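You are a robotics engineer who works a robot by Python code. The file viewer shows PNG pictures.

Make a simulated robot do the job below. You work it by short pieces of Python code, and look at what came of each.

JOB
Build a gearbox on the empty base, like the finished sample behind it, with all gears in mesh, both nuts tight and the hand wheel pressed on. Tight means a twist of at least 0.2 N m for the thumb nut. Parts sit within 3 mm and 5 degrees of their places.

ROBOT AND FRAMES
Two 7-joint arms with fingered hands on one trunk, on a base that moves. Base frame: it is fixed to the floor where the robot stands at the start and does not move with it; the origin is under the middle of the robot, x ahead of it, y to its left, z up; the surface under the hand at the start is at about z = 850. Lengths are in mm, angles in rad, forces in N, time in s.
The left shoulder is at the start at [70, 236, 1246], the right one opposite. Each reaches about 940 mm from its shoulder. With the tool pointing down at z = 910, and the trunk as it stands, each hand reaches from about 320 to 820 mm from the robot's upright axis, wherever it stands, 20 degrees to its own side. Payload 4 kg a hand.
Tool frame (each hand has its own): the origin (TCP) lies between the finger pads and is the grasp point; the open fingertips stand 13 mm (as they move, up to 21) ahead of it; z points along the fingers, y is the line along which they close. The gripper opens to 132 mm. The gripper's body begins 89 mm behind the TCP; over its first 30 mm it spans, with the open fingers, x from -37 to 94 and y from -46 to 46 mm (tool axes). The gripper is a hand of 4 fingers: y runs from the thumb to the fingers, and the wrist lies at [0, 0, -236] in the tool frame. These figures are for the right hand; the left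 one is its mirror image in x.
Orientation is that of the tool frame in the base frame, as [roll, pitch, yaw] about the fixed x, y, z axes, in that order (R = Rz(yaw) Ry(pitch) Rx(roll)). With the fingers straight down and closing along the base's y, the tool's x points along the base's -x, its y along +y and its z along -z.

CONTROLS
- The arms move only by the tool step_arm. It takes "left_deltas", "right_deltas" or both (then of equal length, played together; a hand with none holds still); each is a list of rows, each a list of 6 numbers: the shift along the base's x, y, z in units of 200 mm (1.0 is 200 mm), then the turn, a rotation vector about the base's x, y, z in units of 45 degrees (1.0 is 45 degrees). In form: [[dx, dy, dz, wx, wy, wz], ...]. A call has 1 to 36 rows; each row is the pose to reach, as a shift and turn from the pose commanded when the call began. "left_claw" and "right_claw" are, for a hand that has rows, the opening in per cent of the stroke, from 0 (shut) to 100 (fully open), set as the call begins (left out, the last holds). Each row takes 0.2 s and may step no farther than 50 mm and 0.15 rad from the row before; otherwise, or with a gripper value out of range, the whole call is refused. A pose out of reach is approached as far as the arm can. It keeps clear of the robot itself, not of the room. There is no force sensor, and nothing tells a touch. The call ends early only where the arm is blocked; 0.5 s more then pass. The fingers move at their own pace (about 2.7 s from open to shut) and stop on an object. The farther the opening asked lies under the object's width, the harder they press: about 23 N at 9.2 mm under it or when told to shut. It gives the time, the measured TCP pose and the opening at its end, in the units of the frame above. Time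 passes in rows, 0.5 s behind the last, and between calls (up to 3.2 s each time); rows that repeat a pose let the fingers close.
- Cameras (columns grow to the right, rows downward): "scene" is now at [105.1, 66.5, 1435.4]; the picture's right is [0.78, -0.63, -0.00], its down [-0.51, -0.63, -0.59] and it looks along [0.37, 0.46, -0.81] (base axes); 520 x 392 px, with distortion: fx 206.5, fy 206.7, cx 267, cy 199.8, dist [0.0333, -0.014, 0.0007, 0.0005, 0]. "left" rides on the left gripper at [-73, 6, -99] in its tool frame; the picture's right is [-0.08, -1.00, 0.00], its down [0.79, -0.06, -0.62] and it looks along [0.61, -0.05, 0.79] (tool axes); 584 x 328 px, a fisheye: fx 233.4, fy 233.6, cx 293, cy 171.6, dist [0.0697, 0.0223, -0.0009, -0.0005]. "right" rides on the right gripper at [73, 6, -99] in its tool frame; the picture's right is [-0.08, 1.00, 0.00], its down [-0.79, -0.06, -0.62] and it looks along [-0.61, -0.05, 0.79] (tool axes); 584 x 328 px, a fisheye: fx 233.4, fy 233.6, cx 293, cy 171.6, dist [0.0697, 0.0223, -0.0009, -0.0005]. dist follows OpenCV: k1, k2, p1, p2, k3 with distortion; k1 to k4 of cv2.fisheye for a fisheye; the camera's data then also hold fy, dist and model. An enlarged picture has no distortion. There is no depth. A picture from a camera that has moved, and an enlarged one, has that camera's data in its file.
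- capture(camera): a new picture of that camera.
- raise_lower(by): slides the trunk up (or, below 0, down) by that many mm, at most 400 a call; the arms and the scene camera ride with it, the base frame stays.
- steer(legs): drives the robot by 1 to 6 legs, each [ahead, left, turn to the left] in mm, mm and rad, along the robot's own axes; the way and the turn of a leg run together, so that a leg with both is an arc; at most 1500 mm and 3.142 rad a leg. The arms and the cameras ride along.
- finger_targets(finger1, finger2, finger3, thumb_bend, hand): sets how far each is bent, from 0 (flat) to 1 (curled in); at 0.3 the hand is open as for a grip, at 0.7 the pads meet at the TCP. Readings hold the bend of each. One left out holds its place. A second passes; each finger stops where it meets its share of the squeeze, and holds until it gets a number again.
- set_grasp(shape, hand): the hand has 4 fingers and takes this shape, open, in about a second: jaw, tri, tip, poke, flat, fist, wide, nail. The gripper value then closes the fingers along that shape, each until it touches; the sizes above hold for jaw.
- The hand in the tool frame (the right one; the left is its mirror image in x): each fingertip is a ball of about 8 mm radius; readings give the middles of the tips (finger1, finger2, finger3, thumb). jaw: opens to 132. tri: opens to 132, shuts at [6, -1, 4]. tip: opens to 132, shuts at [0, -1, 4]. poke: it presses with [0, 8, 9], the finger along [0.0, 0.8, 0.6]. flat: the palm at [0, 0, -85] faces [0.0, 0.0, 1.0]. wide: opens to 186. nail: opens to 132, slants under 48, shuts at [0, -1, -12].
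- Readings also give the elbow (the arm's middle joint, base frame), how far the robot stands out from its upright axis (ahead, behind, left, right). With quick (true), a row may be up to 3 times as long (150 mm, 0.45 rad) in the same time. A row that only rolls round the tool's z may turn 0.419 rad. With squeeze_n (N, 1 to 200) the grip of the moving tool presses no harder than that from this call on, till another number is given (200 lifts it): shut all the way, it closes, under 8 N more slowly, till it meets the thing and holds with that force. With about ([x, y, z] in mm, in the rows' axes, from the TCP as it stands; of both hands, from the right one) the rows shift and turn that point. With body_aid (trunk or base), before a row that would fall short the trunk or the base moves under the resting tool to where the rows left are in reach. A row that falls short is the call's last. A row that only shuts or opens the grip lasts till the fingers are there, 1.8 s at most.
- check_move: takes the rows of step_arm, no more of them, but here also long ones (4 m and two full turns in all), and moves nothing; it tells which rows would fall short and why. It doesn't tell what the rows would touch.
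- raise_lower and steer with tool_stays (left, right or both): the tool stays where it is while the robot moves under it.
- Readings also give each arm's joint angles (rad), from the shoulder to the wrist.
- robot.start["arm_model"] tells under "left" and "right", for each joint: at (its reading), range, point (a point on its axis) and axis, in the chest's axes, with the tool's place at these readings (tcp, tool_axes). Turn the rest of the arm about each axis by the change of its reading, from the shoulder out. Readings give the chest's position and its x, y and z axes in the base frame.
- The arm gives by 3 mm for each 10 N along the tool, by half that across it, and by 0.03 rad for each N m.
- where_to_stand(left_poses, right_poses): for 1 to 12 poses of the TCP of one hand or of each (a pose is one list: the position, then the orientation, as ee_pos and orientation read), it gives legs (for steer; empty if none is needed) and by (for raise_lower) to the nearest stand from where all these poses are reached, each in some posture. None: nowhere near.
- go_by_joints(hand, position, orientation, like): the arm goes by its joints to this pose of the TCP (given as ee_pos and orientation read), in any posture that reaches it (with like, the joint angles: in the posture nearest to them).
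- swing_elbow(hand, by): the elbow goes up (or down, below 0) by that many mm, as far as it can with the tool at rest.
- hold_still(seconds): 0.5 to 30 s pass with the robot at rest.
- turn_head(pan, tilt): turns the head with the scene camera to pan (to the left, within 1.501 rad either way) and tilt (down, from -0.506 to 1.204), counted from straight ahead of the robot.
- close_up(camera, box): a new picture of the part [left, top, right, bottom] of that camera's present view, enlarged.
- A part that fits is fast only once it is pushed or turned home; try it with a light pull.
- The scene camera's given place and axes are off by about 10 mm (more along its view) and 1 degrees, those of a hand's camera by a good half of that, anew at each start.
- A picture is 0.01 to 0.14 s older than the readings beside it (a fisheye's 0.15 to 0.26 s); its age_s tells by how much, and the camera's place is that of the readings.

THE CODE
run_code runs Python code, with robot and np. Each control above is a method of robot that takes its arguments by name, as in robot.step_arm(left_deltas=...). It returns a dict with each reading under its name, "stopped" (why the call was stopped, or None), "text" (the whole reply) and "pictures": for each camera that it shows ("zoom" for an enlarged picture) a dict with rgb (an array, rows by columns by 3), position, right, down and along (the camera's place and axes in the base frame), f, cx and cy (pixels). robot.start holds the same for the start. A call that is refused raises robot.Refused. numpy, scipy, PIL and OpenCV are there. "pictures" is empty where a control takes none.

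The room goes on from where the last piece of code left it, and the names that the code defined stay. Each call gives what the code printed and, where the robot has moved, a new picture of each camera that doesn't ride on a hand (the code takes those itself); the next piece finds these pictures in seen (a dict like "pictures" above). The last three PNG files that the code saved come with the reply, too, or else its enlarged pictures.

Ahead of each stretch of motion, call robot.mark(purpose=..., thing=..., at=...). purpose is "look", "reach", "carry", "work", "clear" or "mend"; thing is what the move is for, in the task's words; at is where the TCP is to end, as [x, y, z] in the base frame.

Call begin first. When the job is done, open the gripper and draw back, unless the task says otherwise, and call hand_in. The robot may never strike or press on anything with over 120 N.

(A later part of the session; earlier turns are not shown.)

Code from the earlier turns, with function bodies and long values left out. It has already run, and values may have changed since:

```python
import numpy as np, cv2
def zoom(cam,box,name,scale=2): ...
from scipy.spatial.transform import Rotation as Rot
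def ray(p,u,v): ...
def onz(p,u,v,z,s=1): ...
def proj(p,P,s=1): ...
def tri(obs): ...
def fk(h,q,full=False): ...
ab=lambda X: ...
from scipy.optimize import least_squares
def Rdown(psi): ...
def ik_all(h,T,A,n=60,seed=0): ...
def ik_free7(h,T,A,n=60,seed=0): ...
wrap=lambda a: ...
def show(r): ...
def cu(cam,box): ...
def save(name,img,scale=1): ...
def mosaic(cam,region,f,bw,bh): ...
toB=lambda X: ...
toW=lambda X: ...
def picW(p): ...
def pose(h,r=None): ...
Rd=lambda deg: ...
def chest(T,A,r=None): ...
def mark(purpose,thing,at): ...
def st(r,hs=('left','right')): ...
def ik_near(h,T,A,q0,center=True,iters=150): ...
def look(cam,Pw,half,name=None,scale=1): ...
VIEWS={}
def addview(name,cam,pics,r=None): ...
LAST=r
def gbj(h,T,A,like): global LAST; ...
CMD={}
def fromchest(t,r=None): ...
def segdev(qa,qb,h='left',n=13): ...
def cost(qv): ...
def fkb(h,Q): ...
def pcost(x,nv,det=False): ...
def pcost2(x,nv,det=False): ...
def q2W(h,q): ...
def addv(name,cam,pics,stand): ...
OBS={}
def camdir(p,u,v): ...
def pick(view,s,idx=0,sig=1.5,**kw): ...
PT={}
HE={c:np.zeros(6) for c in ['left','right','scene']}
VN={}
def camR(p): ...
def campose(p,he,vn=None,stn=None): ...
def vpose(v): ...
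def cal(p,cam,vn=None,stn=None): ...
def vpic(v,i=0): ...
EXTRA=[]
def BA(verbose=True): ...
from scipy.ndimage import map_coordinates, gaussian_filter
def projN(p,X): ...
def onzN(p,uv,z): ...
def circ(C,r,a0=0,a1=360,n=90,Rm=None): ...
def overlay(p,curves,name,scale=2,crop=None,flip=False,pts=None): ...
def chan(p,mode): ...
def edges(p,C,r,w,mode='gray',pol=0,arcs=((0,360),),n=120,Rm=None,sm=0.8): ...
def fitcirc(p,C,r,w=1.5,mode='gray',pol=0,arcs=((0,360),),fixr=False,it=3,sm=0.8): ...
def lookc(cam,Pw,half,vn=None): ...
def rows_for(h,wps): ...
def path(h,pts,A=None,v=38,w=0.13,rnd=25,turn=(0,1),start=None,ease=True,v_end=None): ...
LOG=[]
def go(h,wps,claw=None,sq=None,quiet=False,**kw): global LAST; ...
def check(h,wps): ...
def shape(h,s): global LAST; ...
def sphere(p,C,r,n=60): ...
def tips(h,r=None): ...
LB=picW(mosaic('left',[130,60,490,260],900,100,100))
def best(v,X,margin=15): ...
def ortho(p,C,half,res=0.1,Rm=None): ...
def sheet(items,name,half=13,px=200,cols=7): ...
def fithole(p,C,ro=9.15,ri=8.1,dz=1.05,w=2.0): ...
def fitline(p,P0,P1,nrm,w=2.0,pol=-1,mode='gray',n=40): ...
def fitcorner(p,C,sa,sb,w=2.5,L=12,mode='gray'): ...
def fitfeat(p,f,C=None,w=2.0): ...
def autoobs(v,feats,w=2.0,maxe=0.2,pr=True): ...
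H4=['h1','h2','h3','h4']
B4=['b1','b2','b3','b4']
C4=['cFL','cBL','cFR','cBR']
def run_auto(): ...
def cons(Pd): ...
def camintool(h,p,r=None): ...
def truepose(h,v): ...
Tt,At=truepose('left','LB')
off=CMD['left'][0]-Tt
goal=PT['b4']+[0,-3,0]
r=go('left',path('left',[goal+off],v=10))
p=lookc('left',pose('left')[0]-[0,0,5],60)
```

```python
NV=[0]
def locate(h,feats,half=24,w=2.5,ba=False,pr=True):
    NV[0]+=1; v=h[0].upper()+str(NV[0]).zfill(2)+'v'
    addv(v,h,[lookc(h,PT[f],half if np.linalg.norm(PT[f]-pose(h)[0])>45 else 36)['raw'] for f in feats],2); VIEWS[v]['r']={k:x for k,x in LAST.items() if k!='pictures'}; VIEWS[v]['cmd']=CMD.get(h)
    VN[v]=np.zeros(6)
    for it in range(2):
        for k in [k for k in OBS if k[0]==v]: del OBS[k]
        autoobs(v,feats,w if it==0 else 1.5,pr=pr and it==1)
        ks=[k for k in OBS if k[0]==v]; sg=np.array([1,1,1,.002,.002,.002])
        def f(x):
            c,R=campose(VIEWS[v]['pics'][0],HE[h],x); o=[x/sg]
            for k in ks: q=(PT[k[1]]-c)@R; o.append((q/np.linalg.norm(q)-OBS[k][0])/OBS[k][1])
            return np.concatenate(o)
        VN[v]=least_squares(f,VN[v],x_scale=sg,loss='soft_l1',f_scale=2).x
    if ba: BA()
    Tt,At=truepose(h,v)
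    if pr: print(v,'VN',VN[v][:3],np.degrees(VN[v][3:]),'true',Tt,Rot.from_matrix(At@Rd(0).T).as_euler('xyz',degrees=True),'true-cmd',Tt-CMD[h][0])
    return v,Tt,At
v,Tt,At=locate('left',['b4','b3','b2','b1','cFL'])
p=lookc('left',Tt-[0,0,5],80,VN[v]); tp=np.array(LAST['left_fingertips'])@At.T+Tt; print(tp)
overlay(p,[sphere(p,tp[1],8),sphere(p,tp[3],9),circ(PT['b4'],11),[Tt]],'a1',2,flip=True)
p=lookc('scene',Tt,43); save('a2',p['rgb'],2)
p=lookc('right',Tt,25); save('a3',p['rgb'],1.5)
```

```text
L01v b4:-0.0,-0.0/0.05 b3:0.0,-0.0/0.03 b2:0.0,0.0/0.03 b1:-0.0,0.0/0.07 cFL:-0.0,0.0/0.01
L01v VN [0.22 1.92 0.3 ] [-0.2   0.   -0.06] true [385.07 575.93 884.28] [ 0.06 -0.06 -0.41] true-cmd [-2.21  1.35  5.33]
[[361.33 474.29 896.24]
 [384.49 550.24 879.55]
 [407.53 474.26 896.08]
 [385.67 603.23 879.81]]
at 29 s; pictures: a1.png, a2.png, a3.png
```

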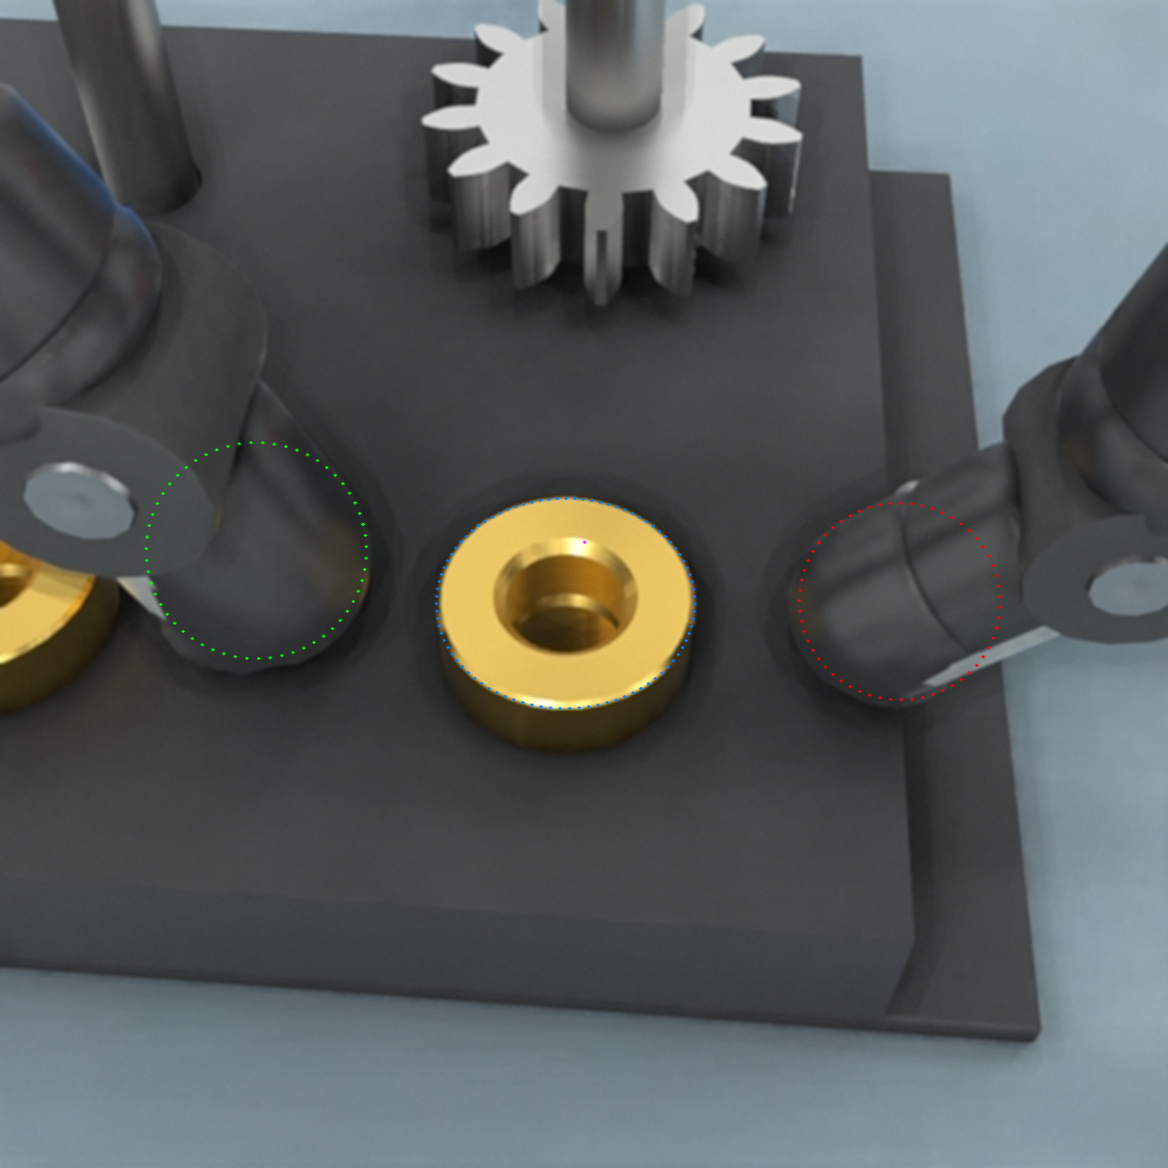

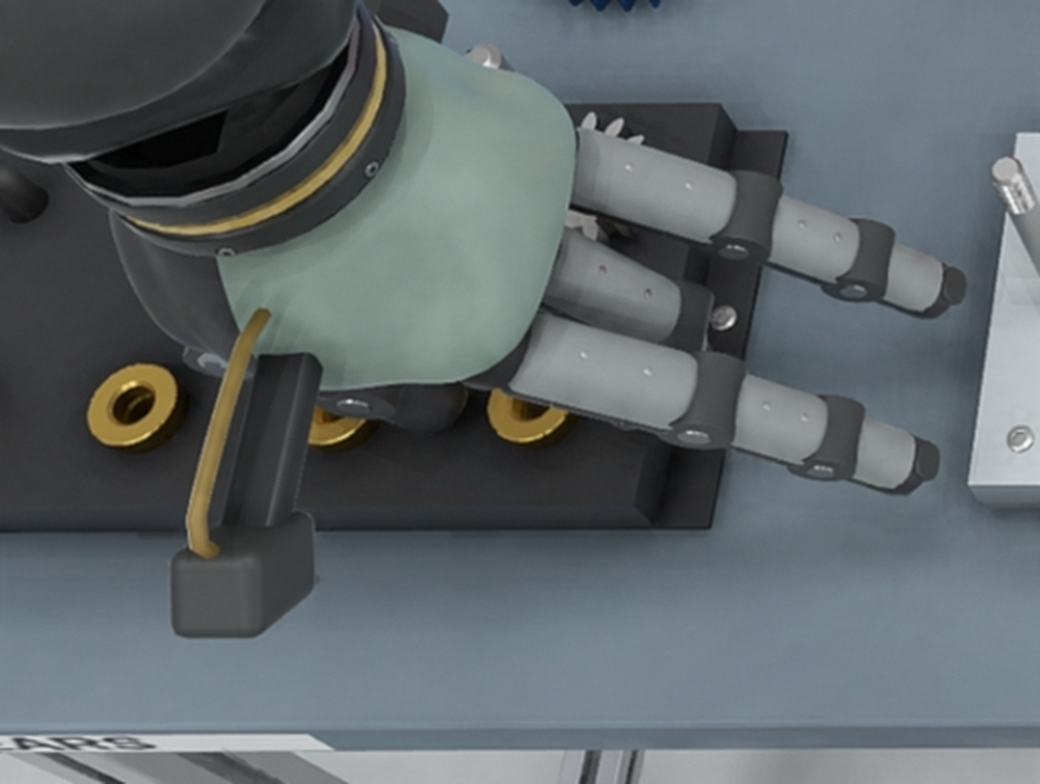

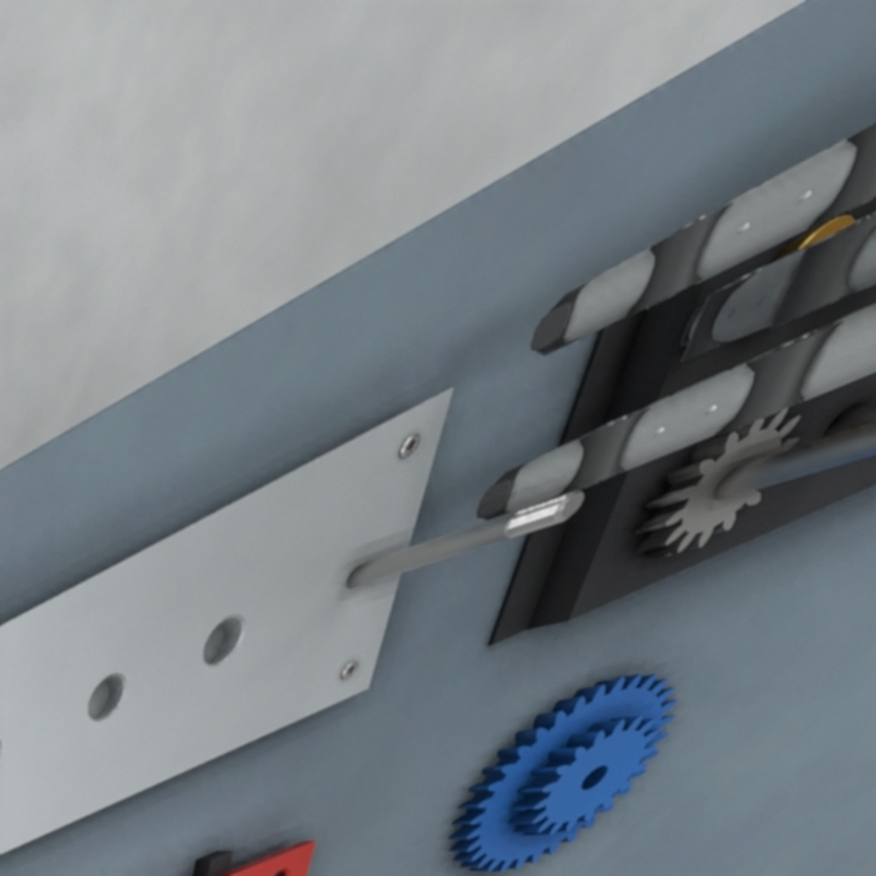

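```python
mark('reach','bushing',[386.3,576,884])
g=np.array([386.9,575.2,883.2])
r=go('left',[(g,Rd(0))]*4,claw=0,sq=10); print(r['left_fingertips'],r['left_bend'])
v,Tt,At=locate('left',['b3','b2','b1','cFL'])
p=lookc('left',Tt-[0,0,5],60,VN[v]); tp=np.array(LAST['left_fingertips'])@At.T+Tt; print(tp)
overlay(p,[sphere(p,tp[1],8),sphere(p,tp[3],9),circ(PT['b4'],11),[Tt]],'a1',2,flip=True)
```

```text
t=30.4 left T=[385.6  576.08 884.2 ] rxyz=[-0.15  0.   -0.29] gap=16.9 q=[1.669, 1.004, -2.182, 2.227, -1.107, -0.269, 1.14]
    meas-cmd [-1.3   0.88  1.  ] [-0.15  0.   -0.29]
[[-22.6, 101.4, -11.8], [-0.5, 16.9, 4.4], [22.9, 100.8, -11.5], [-0.6, -19.2, 3.9]] [0.02, 0.65, 0.02, 0.65]
L02v b3:0.0,-0.0/0.03 b2:0.0,0.0/0.03 b1:-0.0,-0.0/0.06 cFL:-0.0,-0.0/0.01
L02v VN [-0.12  0.13  0.41] [ 0.07 -0.   -0.03] true [385.5  576.29 884.62] [-0.07 -0.   -0.32] true-cmd [-1.4   1.09  1.42]
[[362.32 475.04 896.55]
 [384.9  559.39 880.24]
 [407.83 475.38 896.25]
 [385.   595.49 880.69]]
at 30 s; pictures: scene, a1.png
```

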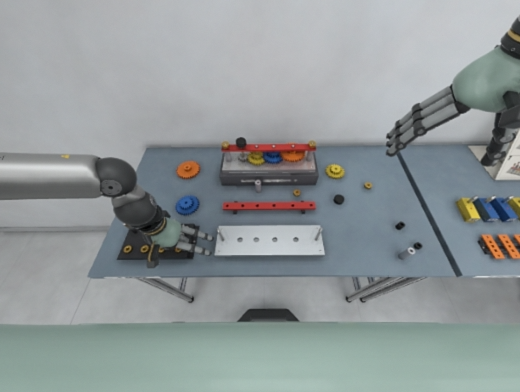

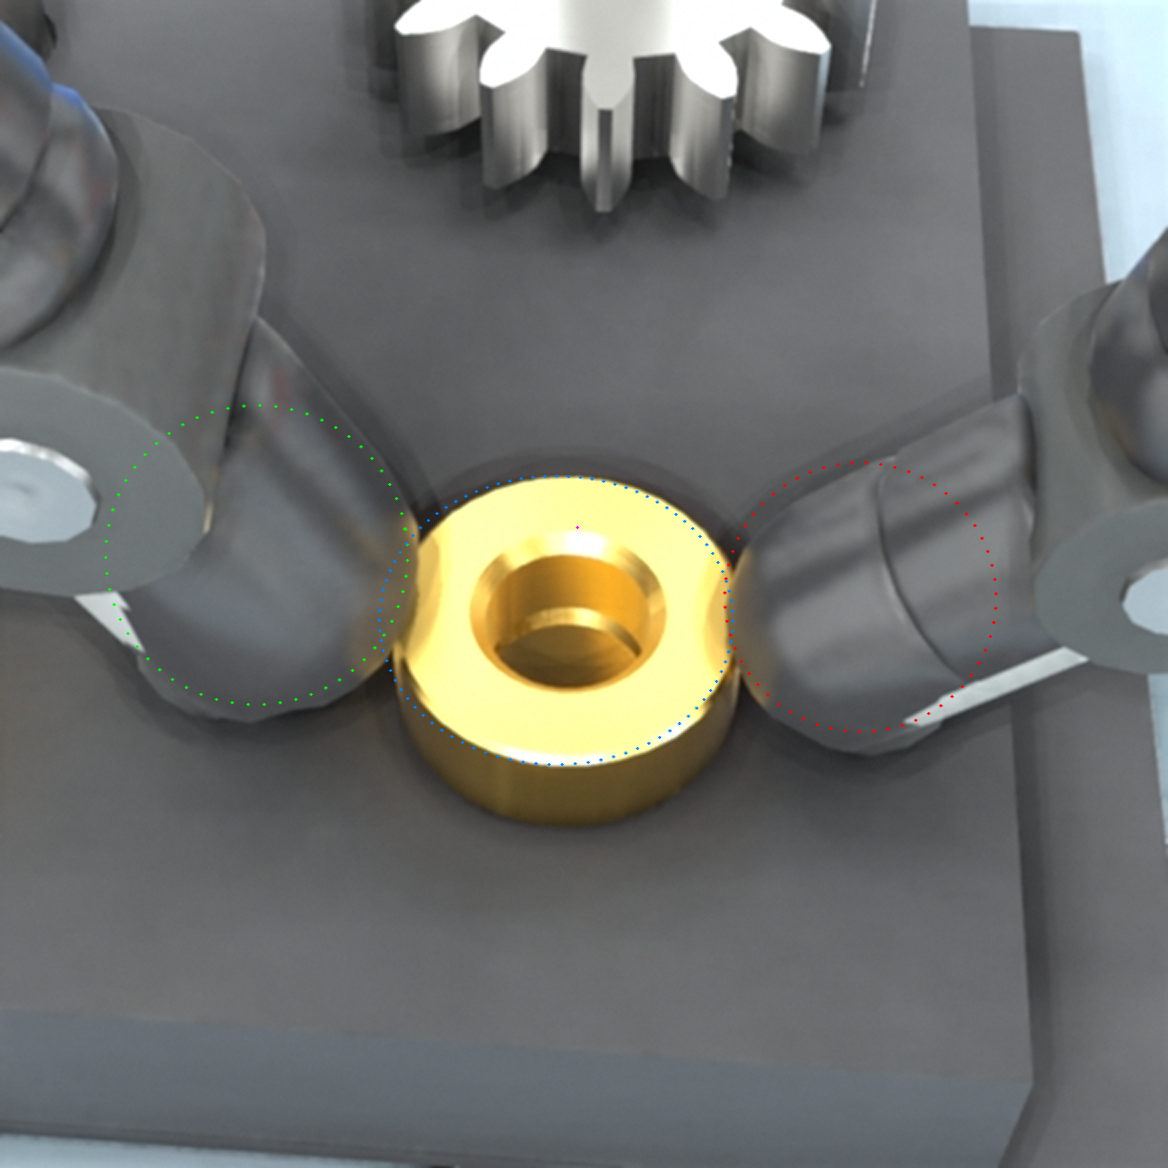

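```python
mark('carry','bushing',[386.3,576,890])
g=np.array([386.0,576.0,890.2])
r=go('left',[(g-[0,0,3],Rd(0)),(g,Rd(0))]); print(r['left_fingertips'],r['left_bend'])
v,Tt,At=locate('left',['b3','b2','b1','cFL'])
p=lookc('left',Tt-[0,0,5],60,VN[v]); tp=np.array(LAST['left_fingertips'])@At.T+Tt; print(tp)
overlay(p,[circ(PT['b4'],11),circ(PT['b4']+[0,0,Tt[2]-884.6],11),[Tt]],'a1',2,flip=True)
```

```text
t=31.3 left T=[385.25 574.59 889.7 ] rxyz=[-0.15  0.   -0.29] gap=13.6 q=[1.679, 1.011, -2.175, 2.239, -1.119, -0.26, 1.147]
    meas-cmd [-0.75 -1.41 -0.5 ] [-0.15  0.   -0.29]
[[-22.4, 82.9, 0.6], [0.6, 10.4, 3.2], [23.0, 83.0, 1.3], [-0.6, -12.2, 2.3]] [0.21, 0.69, 0.21, 0.66]
L03v b3:0.0,-0.0/0.03 b2:0.0,0.0/0.02 b1:-0.0,-0.0/0.05 cFL:0.1,0.5/0.37!
L03v VN [-0.1  -0.56 -0.8 ] [-0.    0.02 -0.05] true [385.12 573.95 888.88] [-0.15  0.02 -0.34] true-cmd [-0.88 -2.05 -1.32]
[[362.22 491.19 888.5 ]
 [385.66 563.54 885.7 ]
 [407.62 490.81 887.79]
 [384.59 586.15 886.54]]
at 31 s; pictures: scene, a1.png
```

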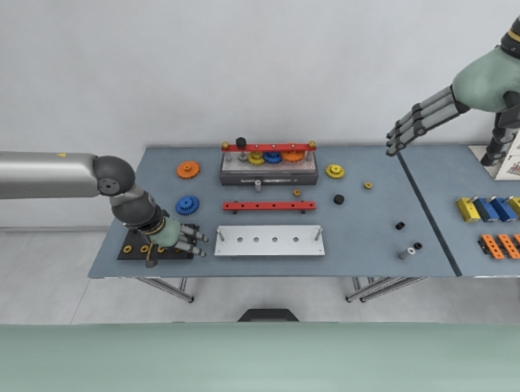

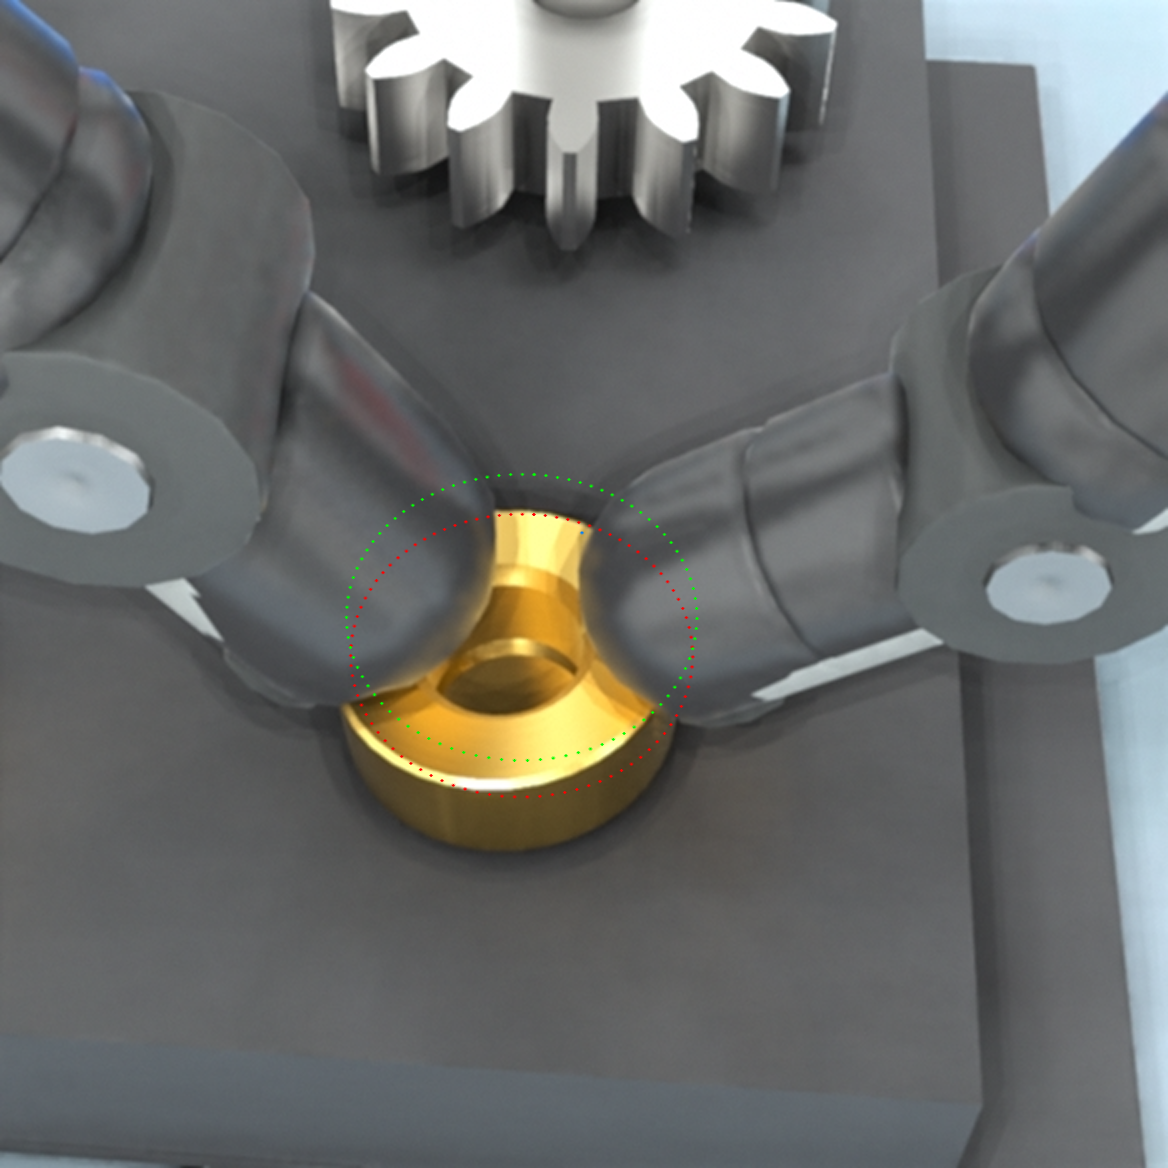

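```python
g=np.array([386.3,576.0,906.]); mark('mend','bushing',g)
r=go('left',path('left',[g],v=12),claw=15,quiet=True)
shape('left','nail')
r=go('left',[(g-[0,0,1],Rd(0))],claw=25); print(r['left_fingertips'],r['left_bend'])
```

```text
[[-22.7, 103.7, -11.7], [0.7, 73.1, 6.2], [22.9, 102.8, -11.5], [0.1, -71.5, 4.6]] [0.01, 0.3, 0.01, 0.31] 131.8
t=33.9 left T=[385.91 576.26 905.3 ] rxyz=[-0.03  0.   -0.29] gap=110.1 q=[1.712, 1.021, -2.157, 2.264, -1.157, -0.23, 1.168]
    meas-cmd [-0.39  0.26  0.3 ] [-0.03  0.   -0.29]
[[-22.7, 103.7, -11.7], [-0.4, 59.2, 5.2], [22.9, 102.8, -11.5], [-0.1, -63.3, 4.0]] [0.01, 0.39, 0.01, 0.35]
at 34 s; pictures: scene
```

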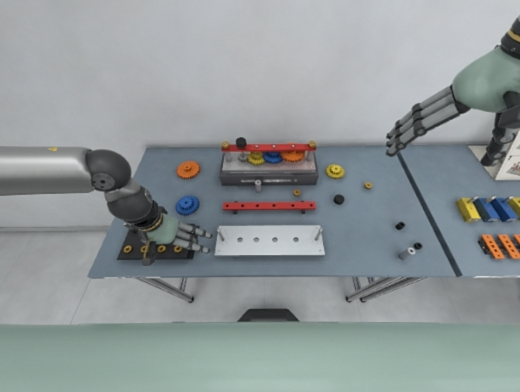

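```python
print(check('left',[CMD['left']]))
v,Tt,At=locate('left',['b4','b3','b2','b1','cFL'])
p=lookc('left',Tt+[0,0,5],110,VN[v]); tp=np.array(LAST['left_fingertips'])@At.T+Tt; print(tp)
overlay(p,[sphere(p,tp[1],8),sphere(p,tp[3],9),circ(PT['b4'],11),[Tt]],'a1',2,flip=True)
```

```text
every row is in reach
left fingertips at the last pose, as now bent (base frame): [[132.0, 582.0, 917.0], [121.0, 660.0, 916.0], [174.0, 601.0, 917.0], [95.0, 717.0, 912.0]]
L04v b4:-0.5,0.3/0.03 b3:-0.0,-0.1/0.03 b2:-0.0,-0.1/0.02 b1:-0.0,-0.1/0.04 cFL:0.0,-0.0/0.01
L04v VN [ 0.21 -0.9   1.06] [ 0.09 -0.05 -0.03] true [386.2  575.48 906.43] [ 0.05 -0.05 -0.32] true-cmd [-0.1  -0.52  1.43]
[[362.91 471.89 918.02]
 [385.48 516.28 901.18]
 [408.52 472.54 917.85]
 [386.46 638.78 902.49]]
at 35 s; pictures: scene, a1.png
```

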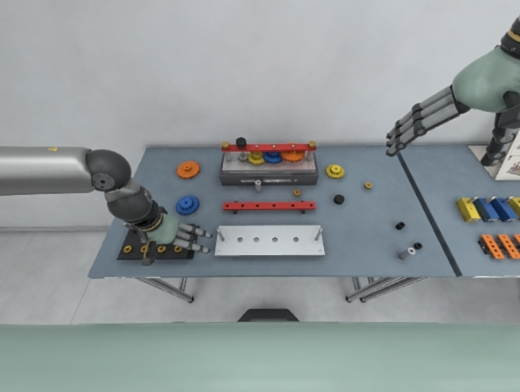

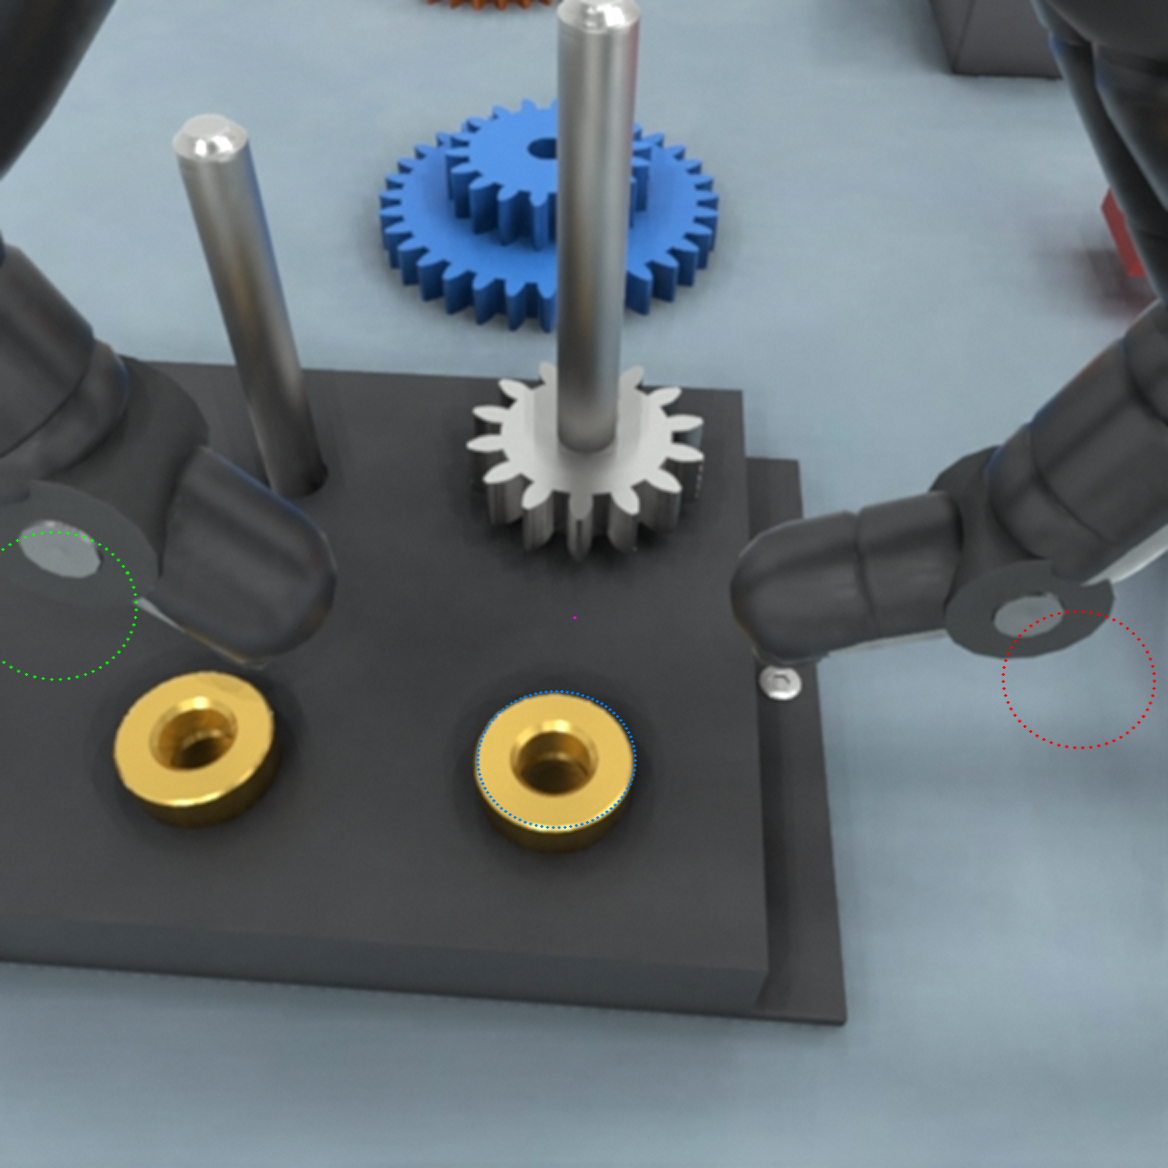

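```python
r=robot.hold_still(seconds=0.5); LAST=r; st(r,['left']); print(r['left_fingertips'],r['left_bend'])
tp=np.array(LAST['left_fingertips'])@At.T+Tt; print(tp)
ims=[]
for i,rad in [(3,9),(1,8)]:
    p=lookc('left',tp[i]-[0,0,3],40,VN[v]); ims.append(overlay(p,[sphere(p,tp[i],rad)],None,1.3,flip=True))
save('a1',np.clip((np.hstack(ims)/255.)**0.7*255,0,255).astype(np.uint8))
p=lookc('scene',Tt,43); save('a2',p['rgb'],2)
```

```text
t=35.8 left T=[385.91 576.26 905.3 ] rxyz=[-0.03  0.   -0.29] gap=33.9 q=[1.712, 1.021, -2.157, 2.264, -1.157, -0.23, 1.168]
[[-23.7, 102.9, -12.6], [-0.1, 23.8, -11.2], [23.0, 102.5, -13.8], [0.0, -27.1, -11.9]] [0.01, 0.65, 0.01, 0.5]
[[361.92 472.7  918.92]
 [385.96 551.67 917.61]
 [408.62 472.84 920.16]
 [386.35 602.56 918.36]]
at 36 s; pictures: scene, a1.png, a2.png
```

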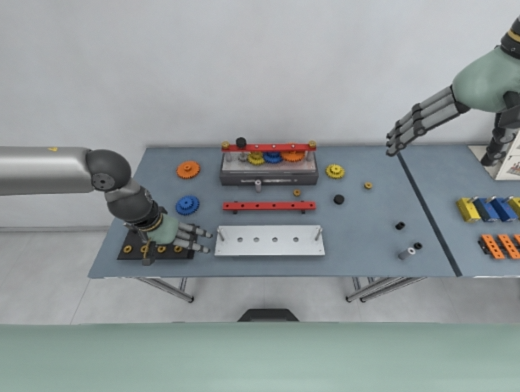

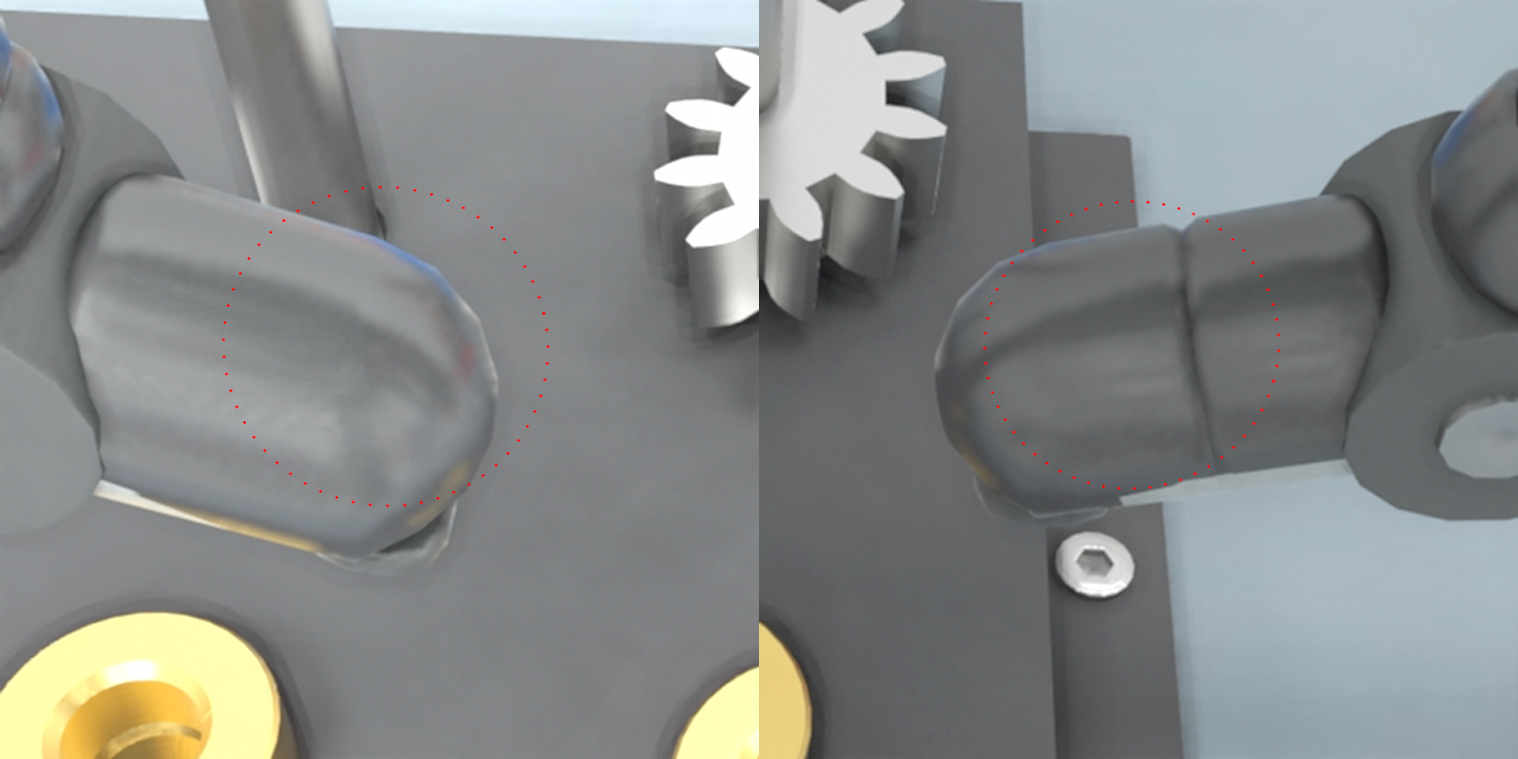

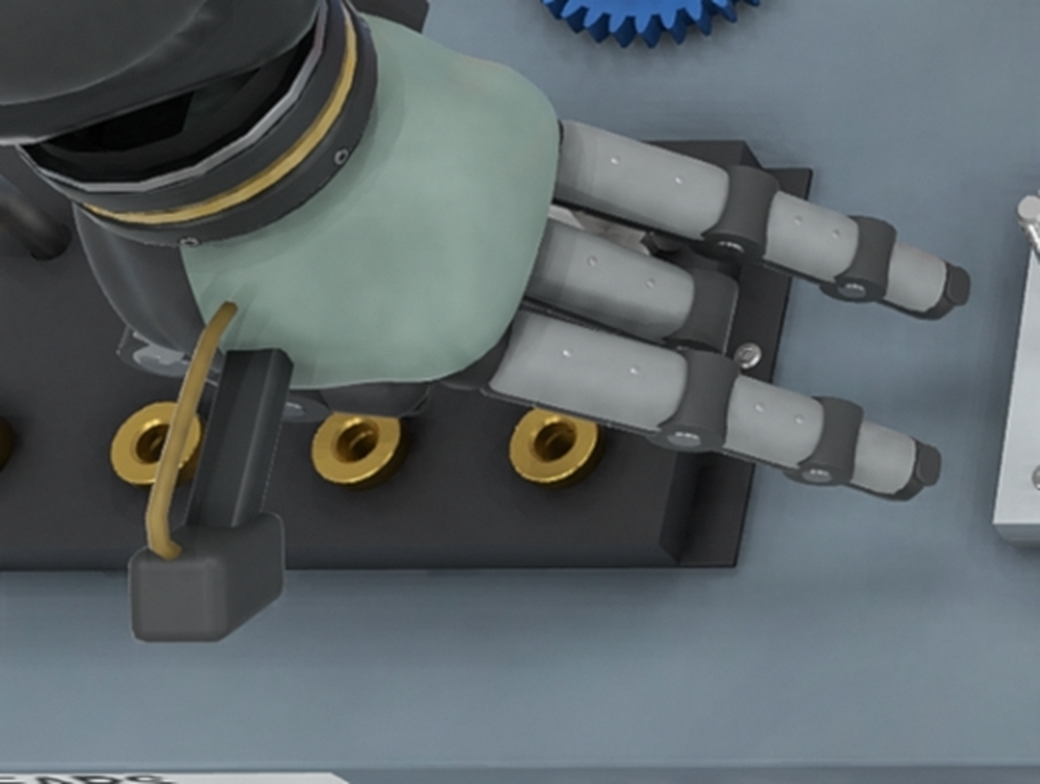

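```python
A=Rd(-25); c=np.array([385.9,577.8,0]); g=c-A@np.array([0,-3,0]); g[2]=865.5
mark('mend','bushing',g)
r=go('left',path('left',[g+[0,0,16],g],A,v=12,turn=(0,0.6),rnd=8)); print(r['left_fingertips'],r['left_bend'])
v,Tt,At=locate('left',['b4','b2','b1','cFL'])
p=lookc('left',Tt+[0,0,8],75,VN[v]); tp=np.array(LAST['left_fingertips'])@At.T+Tt; print(tp)
overlay(p,[sphere(p,tp[1],8),sphere(p,tp[3],9),circ(PT['b4'],11),[Tt]],'a1',2,flip=True)
```

```text
t=37.5 left T=[385.25 576.02 867.7 ] rxyz=[ -0.02  -0.06 -24.81] gap=34.3 q=[1.587, 1.0, -2.152, 2.185, -1.086, -0.309, 0.674]
    meas-cmd [0.61 0.94 2.2 ] [-0.05 -0.04  0.19]
[[-23.7, 102.9, -12.6], [-0.5, 25.7, -10.9], [23.0, 102.5, -13.8], [0.1, -25.5, -12.3]] [0.01, 0.65, 0.01, 0.5]
L05v b4:-0.0,0.0/0.06 b2:0.1,0.0/0.04 b1:-0.1,-0.0/0.12 cFL:-0.7,-0.9/0.41!
L05v VN [-2.74 -1.69  2.3 ] [-0.05  0.01 -0.  ] true [382.49 574.25 870.01] [ -0.07  -0.07 -24.82] true-cmd [-2.14 -0.84  4.51]
[[317.78 490.81 882.7 ]
 [371.24 551.15 880.94]
 [360.34 471.58 883.96]
 [393.27 597.37 882.28]]
at 37 s; pictures: scene, a1.png
```

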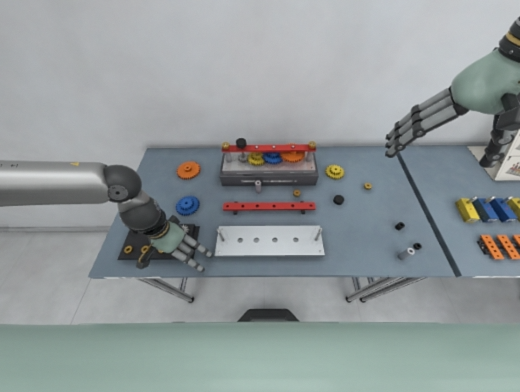

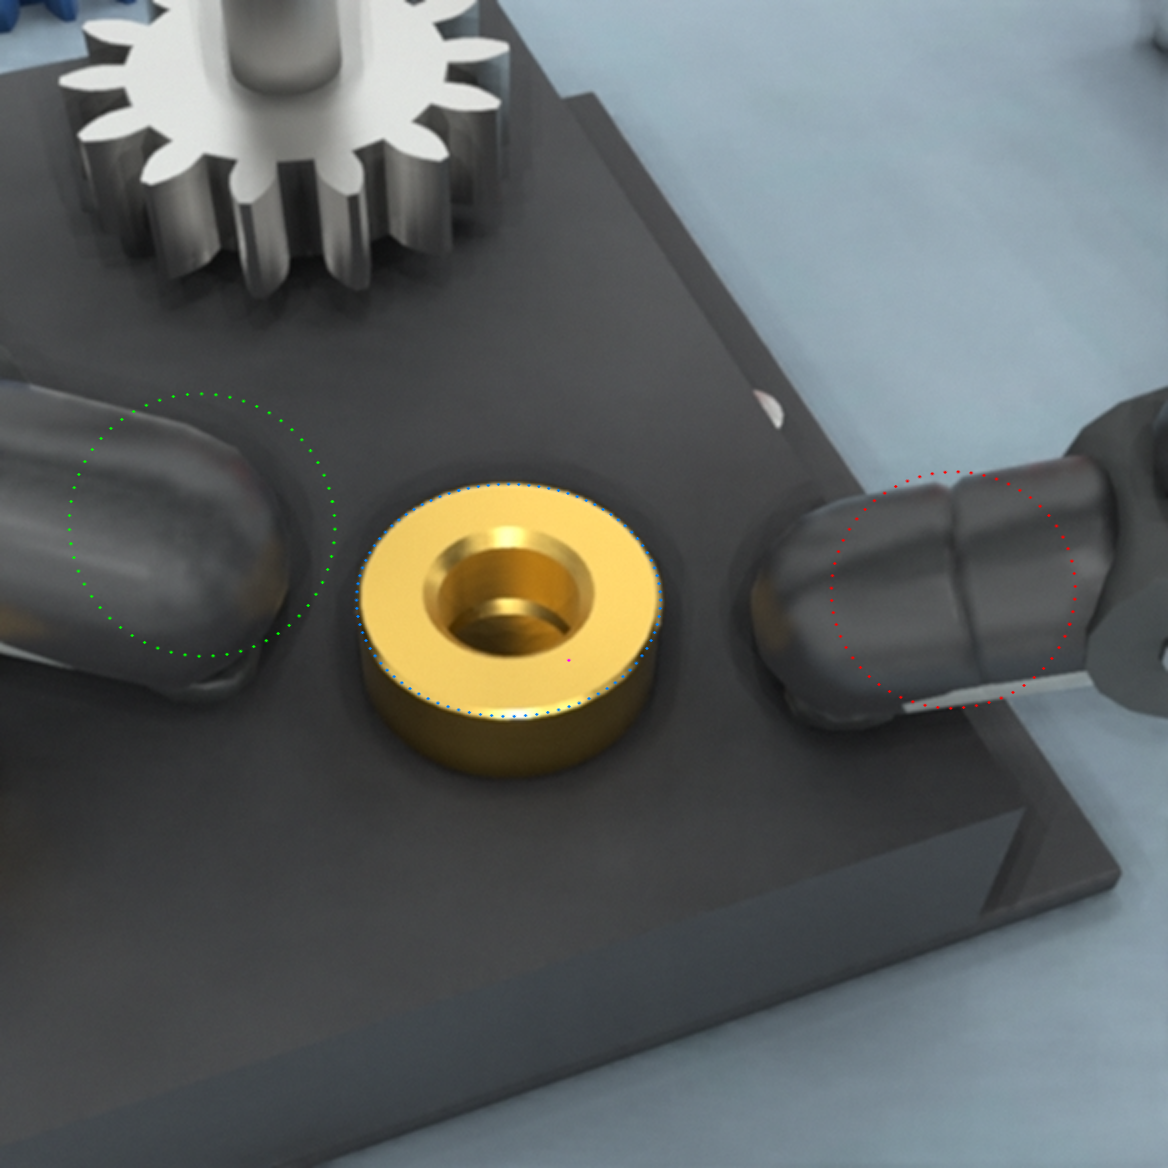

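```python
def dropview(v):
    for k in [k for k in OBS if k[0]==v]: del OBS[k]
    VIEWS.pop(v,None)
dropview('L05v'); dropview('L03v'); dropview('L01v'); dropview('L02v')
OBS.pop(('L04v','b4'),None); PT['b4x']=PT['b4']+[-.5,.3,0]
p0=robot.capture(camera='left')['pictures']['left']; print(camintool('left',picW(p0)))
v,Tt,At=locate('left',['b4x','b2','b1','cFL','blue','orange'])
p=lookc('left',Tt+[0,0,8],75,VN[v]); tp=np.array(LAST['left_fingertips'])@At.T+Tt; print(tp)
overlay(p,[sphere(p,tp[1],8),sphere(p,tp[3],9),circ(PT['b4x'],11),[Tt]],'a1',1.5,flip=True)
save('a0',p0['rgb'][::-1,::-1],2)
```

```text
(array([-71.9 ,   3.98, -96.67]), array([-38.09,   0.05, -94.4 ]))
L06v b4x:0.0,0.1/0.05 b2:0.0,-0.0/0.03 b1:-0.0,-0.0/0.10 cFL:-0.4,-0.7/0.59! blue:0.0,-0.0/0.02 orange:0.3,0.3/0.23!
L06v VN [-2.27 -1.76  2.13] [ 0.12  0.25 -0.02] true [382.54 574.44 869.45] [ -0.02   0.22 -24.84] true-cmd [-2.09 -0.64  3.95]
[[317.85 491.   882.18]
 [371.33 551.31 880.36]
 [360.41 471.74 883.2 ]
 [393.38 597.52 881.74]]
at 37 s; pictures: a1.png, a0.png
```

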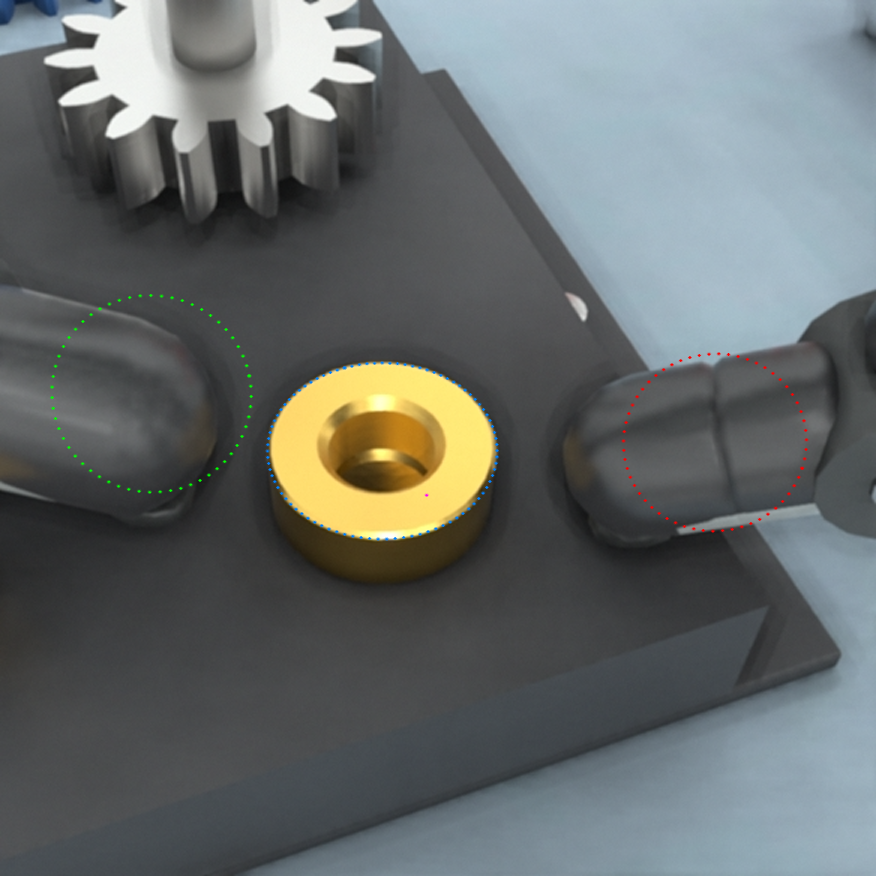

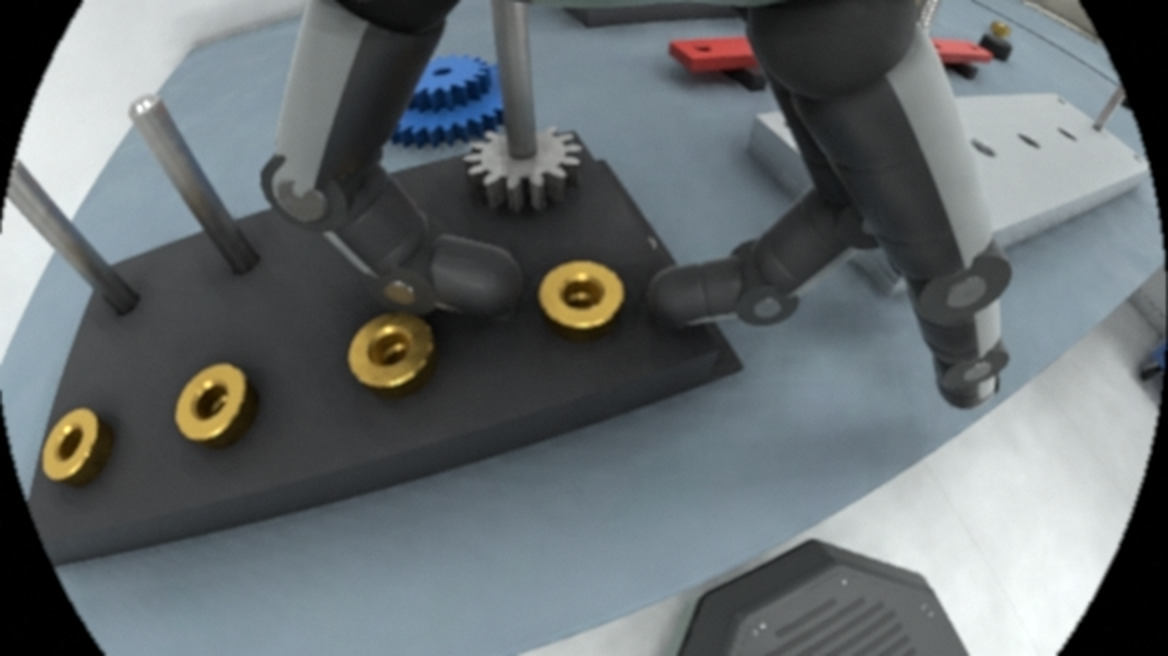

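```python
MNT={'left':(np.array([-73,6,-99.]),Rot.from_euler('xyz',[-38,0.08,-94.35],degrees=True).as_matrix()),'right':(np.array([73,6,-99.]),Rot.from_euler('xyz',[-38,-0.08,94.35],degrees=True).as_matrix())}
def fixpose(p,h,TA):
    T_,A_=TA; R=A_@MNT[h][1]; p.update(position=T_+A_@MNT[h][0],right=R[:,0],down=R[:,1],along=R[:,2]); return p
for v,TA in [('L0',pose('left',robot.start)),('R0',pose('right',robot.start)),('RA',pose('right',VIEWS['RA']['r'])),('LA',pose('left',VIEWS['LA']['r'])),('LB',LOG[0][3]),('L04v',pose('left',VIEWS['L04v']['r'])),('L06v',pose('left',VIEWS['L06v']['r']))]:
    for p in VIEWS[v]['pics']: fixpose(p,VIEWS[v]['cam'],TA)
def lookc(cam,Pw,half,vn=None):
    fx=(lambda p:p) if cam=='scene' else (lambda p:fixpose(p,cam,pose(cam)))
    p0=cal(fx(picW(robot.capture(camera=cam)['pictures'][cam])),cam,vn); u,v=proj(p0,Pw); H,W=p0['rgb'].shape[:2]
    hy=half*(H/W if cam=='scene' else 1)
    box=[np.clip(u-half,0,W-2*half),np.clip(v-hy,0,H-2*hy)]; box+= [box[0]+2*half,box[1]+2*hy]
    raw=fx(picW(cu(cam,box))); p=cal(raw,cam,vn); p['raw']=raw; return p
def truepose(h,v):
    p=VIEWS[v]['pics'][0]; A_=camR(p)@MNT[h][1].T; T_=p['position']-A_@MNT[h][0]
    c,R=campose(p,HE[h]); E=Rot.from_rotvec(VN[v][3:]).as_matrix()
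    return c+VN[v][:3]+E@(T_-c), E@A_
OBS.pop(('L06v','b4x'),None)
BA()
for f in H4+B4: print(f,PT[f])
print(truepose('left','L06v')[0])
```

```text
cost 34.24593934115721 n 273
left [ 1.22 -2.71 -5.77] [ 0.31  0.15 -0.23] +- [0.56 1.56 1.92] [0.07 0.13 0.16]
right [-4.31  0.73 -0.19] [0.07 0.27 0.49] +- [1.24 2.07 2.16] [0.1  0.15 0.17]
scene [ 3.98  9.14 10.54] [-0.15 -0.3   0.36] +- [1.49 1.87 2.2 ] [0.09 0.14 0.18]
  SB [-0.17  0.33 -0.25] [-0.   -0.01  0.02] rms 0.17 worst s2 0.39
  RA [ 0.08 -0.16  0.13] [ 0.04 -0.03 -0.05] rms 0.37 worst orange 0.87
  LA [ 0.38  0.1  -0.05] [ 0.04 -0.04 -0.02] rms 0.13 worst BL 0.37
  SC [0.19 0.02 0.04] [0.01 0.02 0.01] rms 0.30 worst BL 0.69
  L0 [ 0.1  -0.07 -0.21] [0.06 0.   0.05] rms 0.41 worst FL 0.95
  R0 [-0.09  0.08 -0.12] [-0.01  0.03  0.04] rms 0.35 worst BR 0.59
  S0 [ 0.02 -0.27 -0.02] [-0.04 -0.   -0.04] rms 0.27 worst r4 0.52
  SA [-0.02 -0.28 -0.05] [ 0.04 -0.02  0.01] rms 0.17 worst BL 0.41
  LB [-0.3   0.48  0.81] [ 0.05  0.02 -0.02] rms 0.05 worst cBL 0.10
  L04v [ 0.27 -0.3  -0.31] [-0.04 -0.01  0.01] rms 0.01 worst b2 0.01
  L06v [-0.43 -0.12 -0.18] [ 0.03  0.07 -0.01] rms 0.02 worst b1 0.02
h1 [415.36 387.09 868.11]
h2 [415.26 334.55 868.13]
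h3 [415.24 274.56 868.12]
h4 [415.2  207.01 868.12]
b1 [385.43 732.12 875.56]
b2 [385.38 680.15 875.6 ]
b3 [385.32 628.17 875.6 ]
b4 [385.77 576.58 875.59]
[384.69 575.94 867.42]
at 37 s; pictures: none, as the robot has not moved
```

```python
r=go('left',[CMD['left']]*2,claw=0,sq=5); print(r['left_fingertips'],r['left_bend'])
def pinchpic(h,name='a1',half=60,dz=8,scale=1.6):
    T_,A_=pose(h); p=lookc(h,T_+[0,0,dz],half); save(name,p['rgb'][::-1,::-1],scale); return p
p=pinchpic('left')
```

```text
t=38.4 left T=[385.03 575.79 867.5 ] rxyz=[  0.09  -0.06 -24.81] gap=22.1 q=[1.587, 0.998, -2.152, 2.187, -1.086, -0.312, 0.677]
    meas-cmd [0.4  0.71 2.  ] [ 0.06 -0.09  0.19]
[[-23.7, 102.9, -12.6], [-0.2, 17.0, -10.8], [23.0, 102.5, -13.8], [-0.1, -21.2, -13.2]] [0.01, 0.7, 0.01, 0.53]
at 38 s; pictures: scene, a1.png
```

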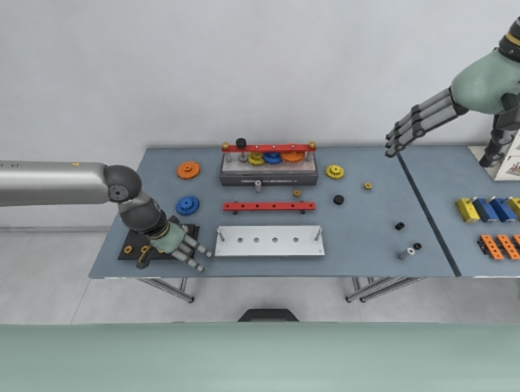

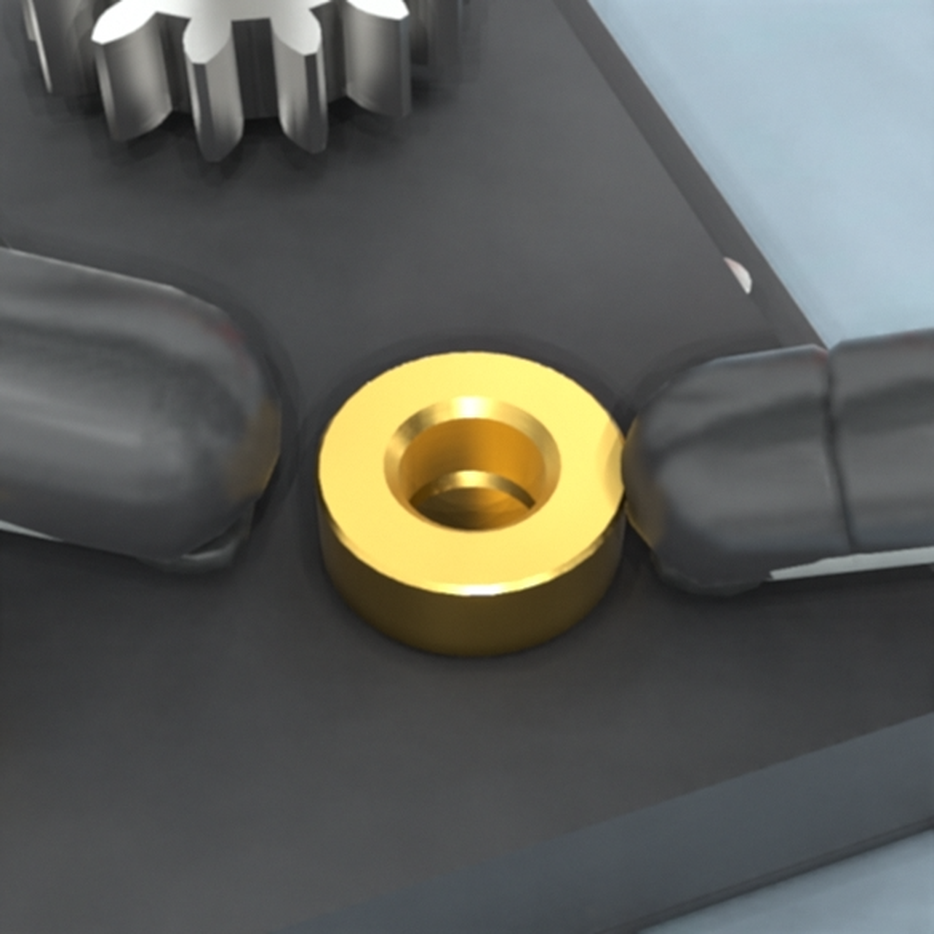

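```python
print(check('left',[CMD['left']]))
p=pinchpic('left')
```

```text
every row is in reach
left fingertips at the last pose, as now bent (base frame): [[86.0, 580.0, 878.0], [109.0, 665.0, 876.0], [132.0, 580.0, 878.0], [109.0, 703.0, 878.0]]
at 38 s; pictures: scene, a1.png
```

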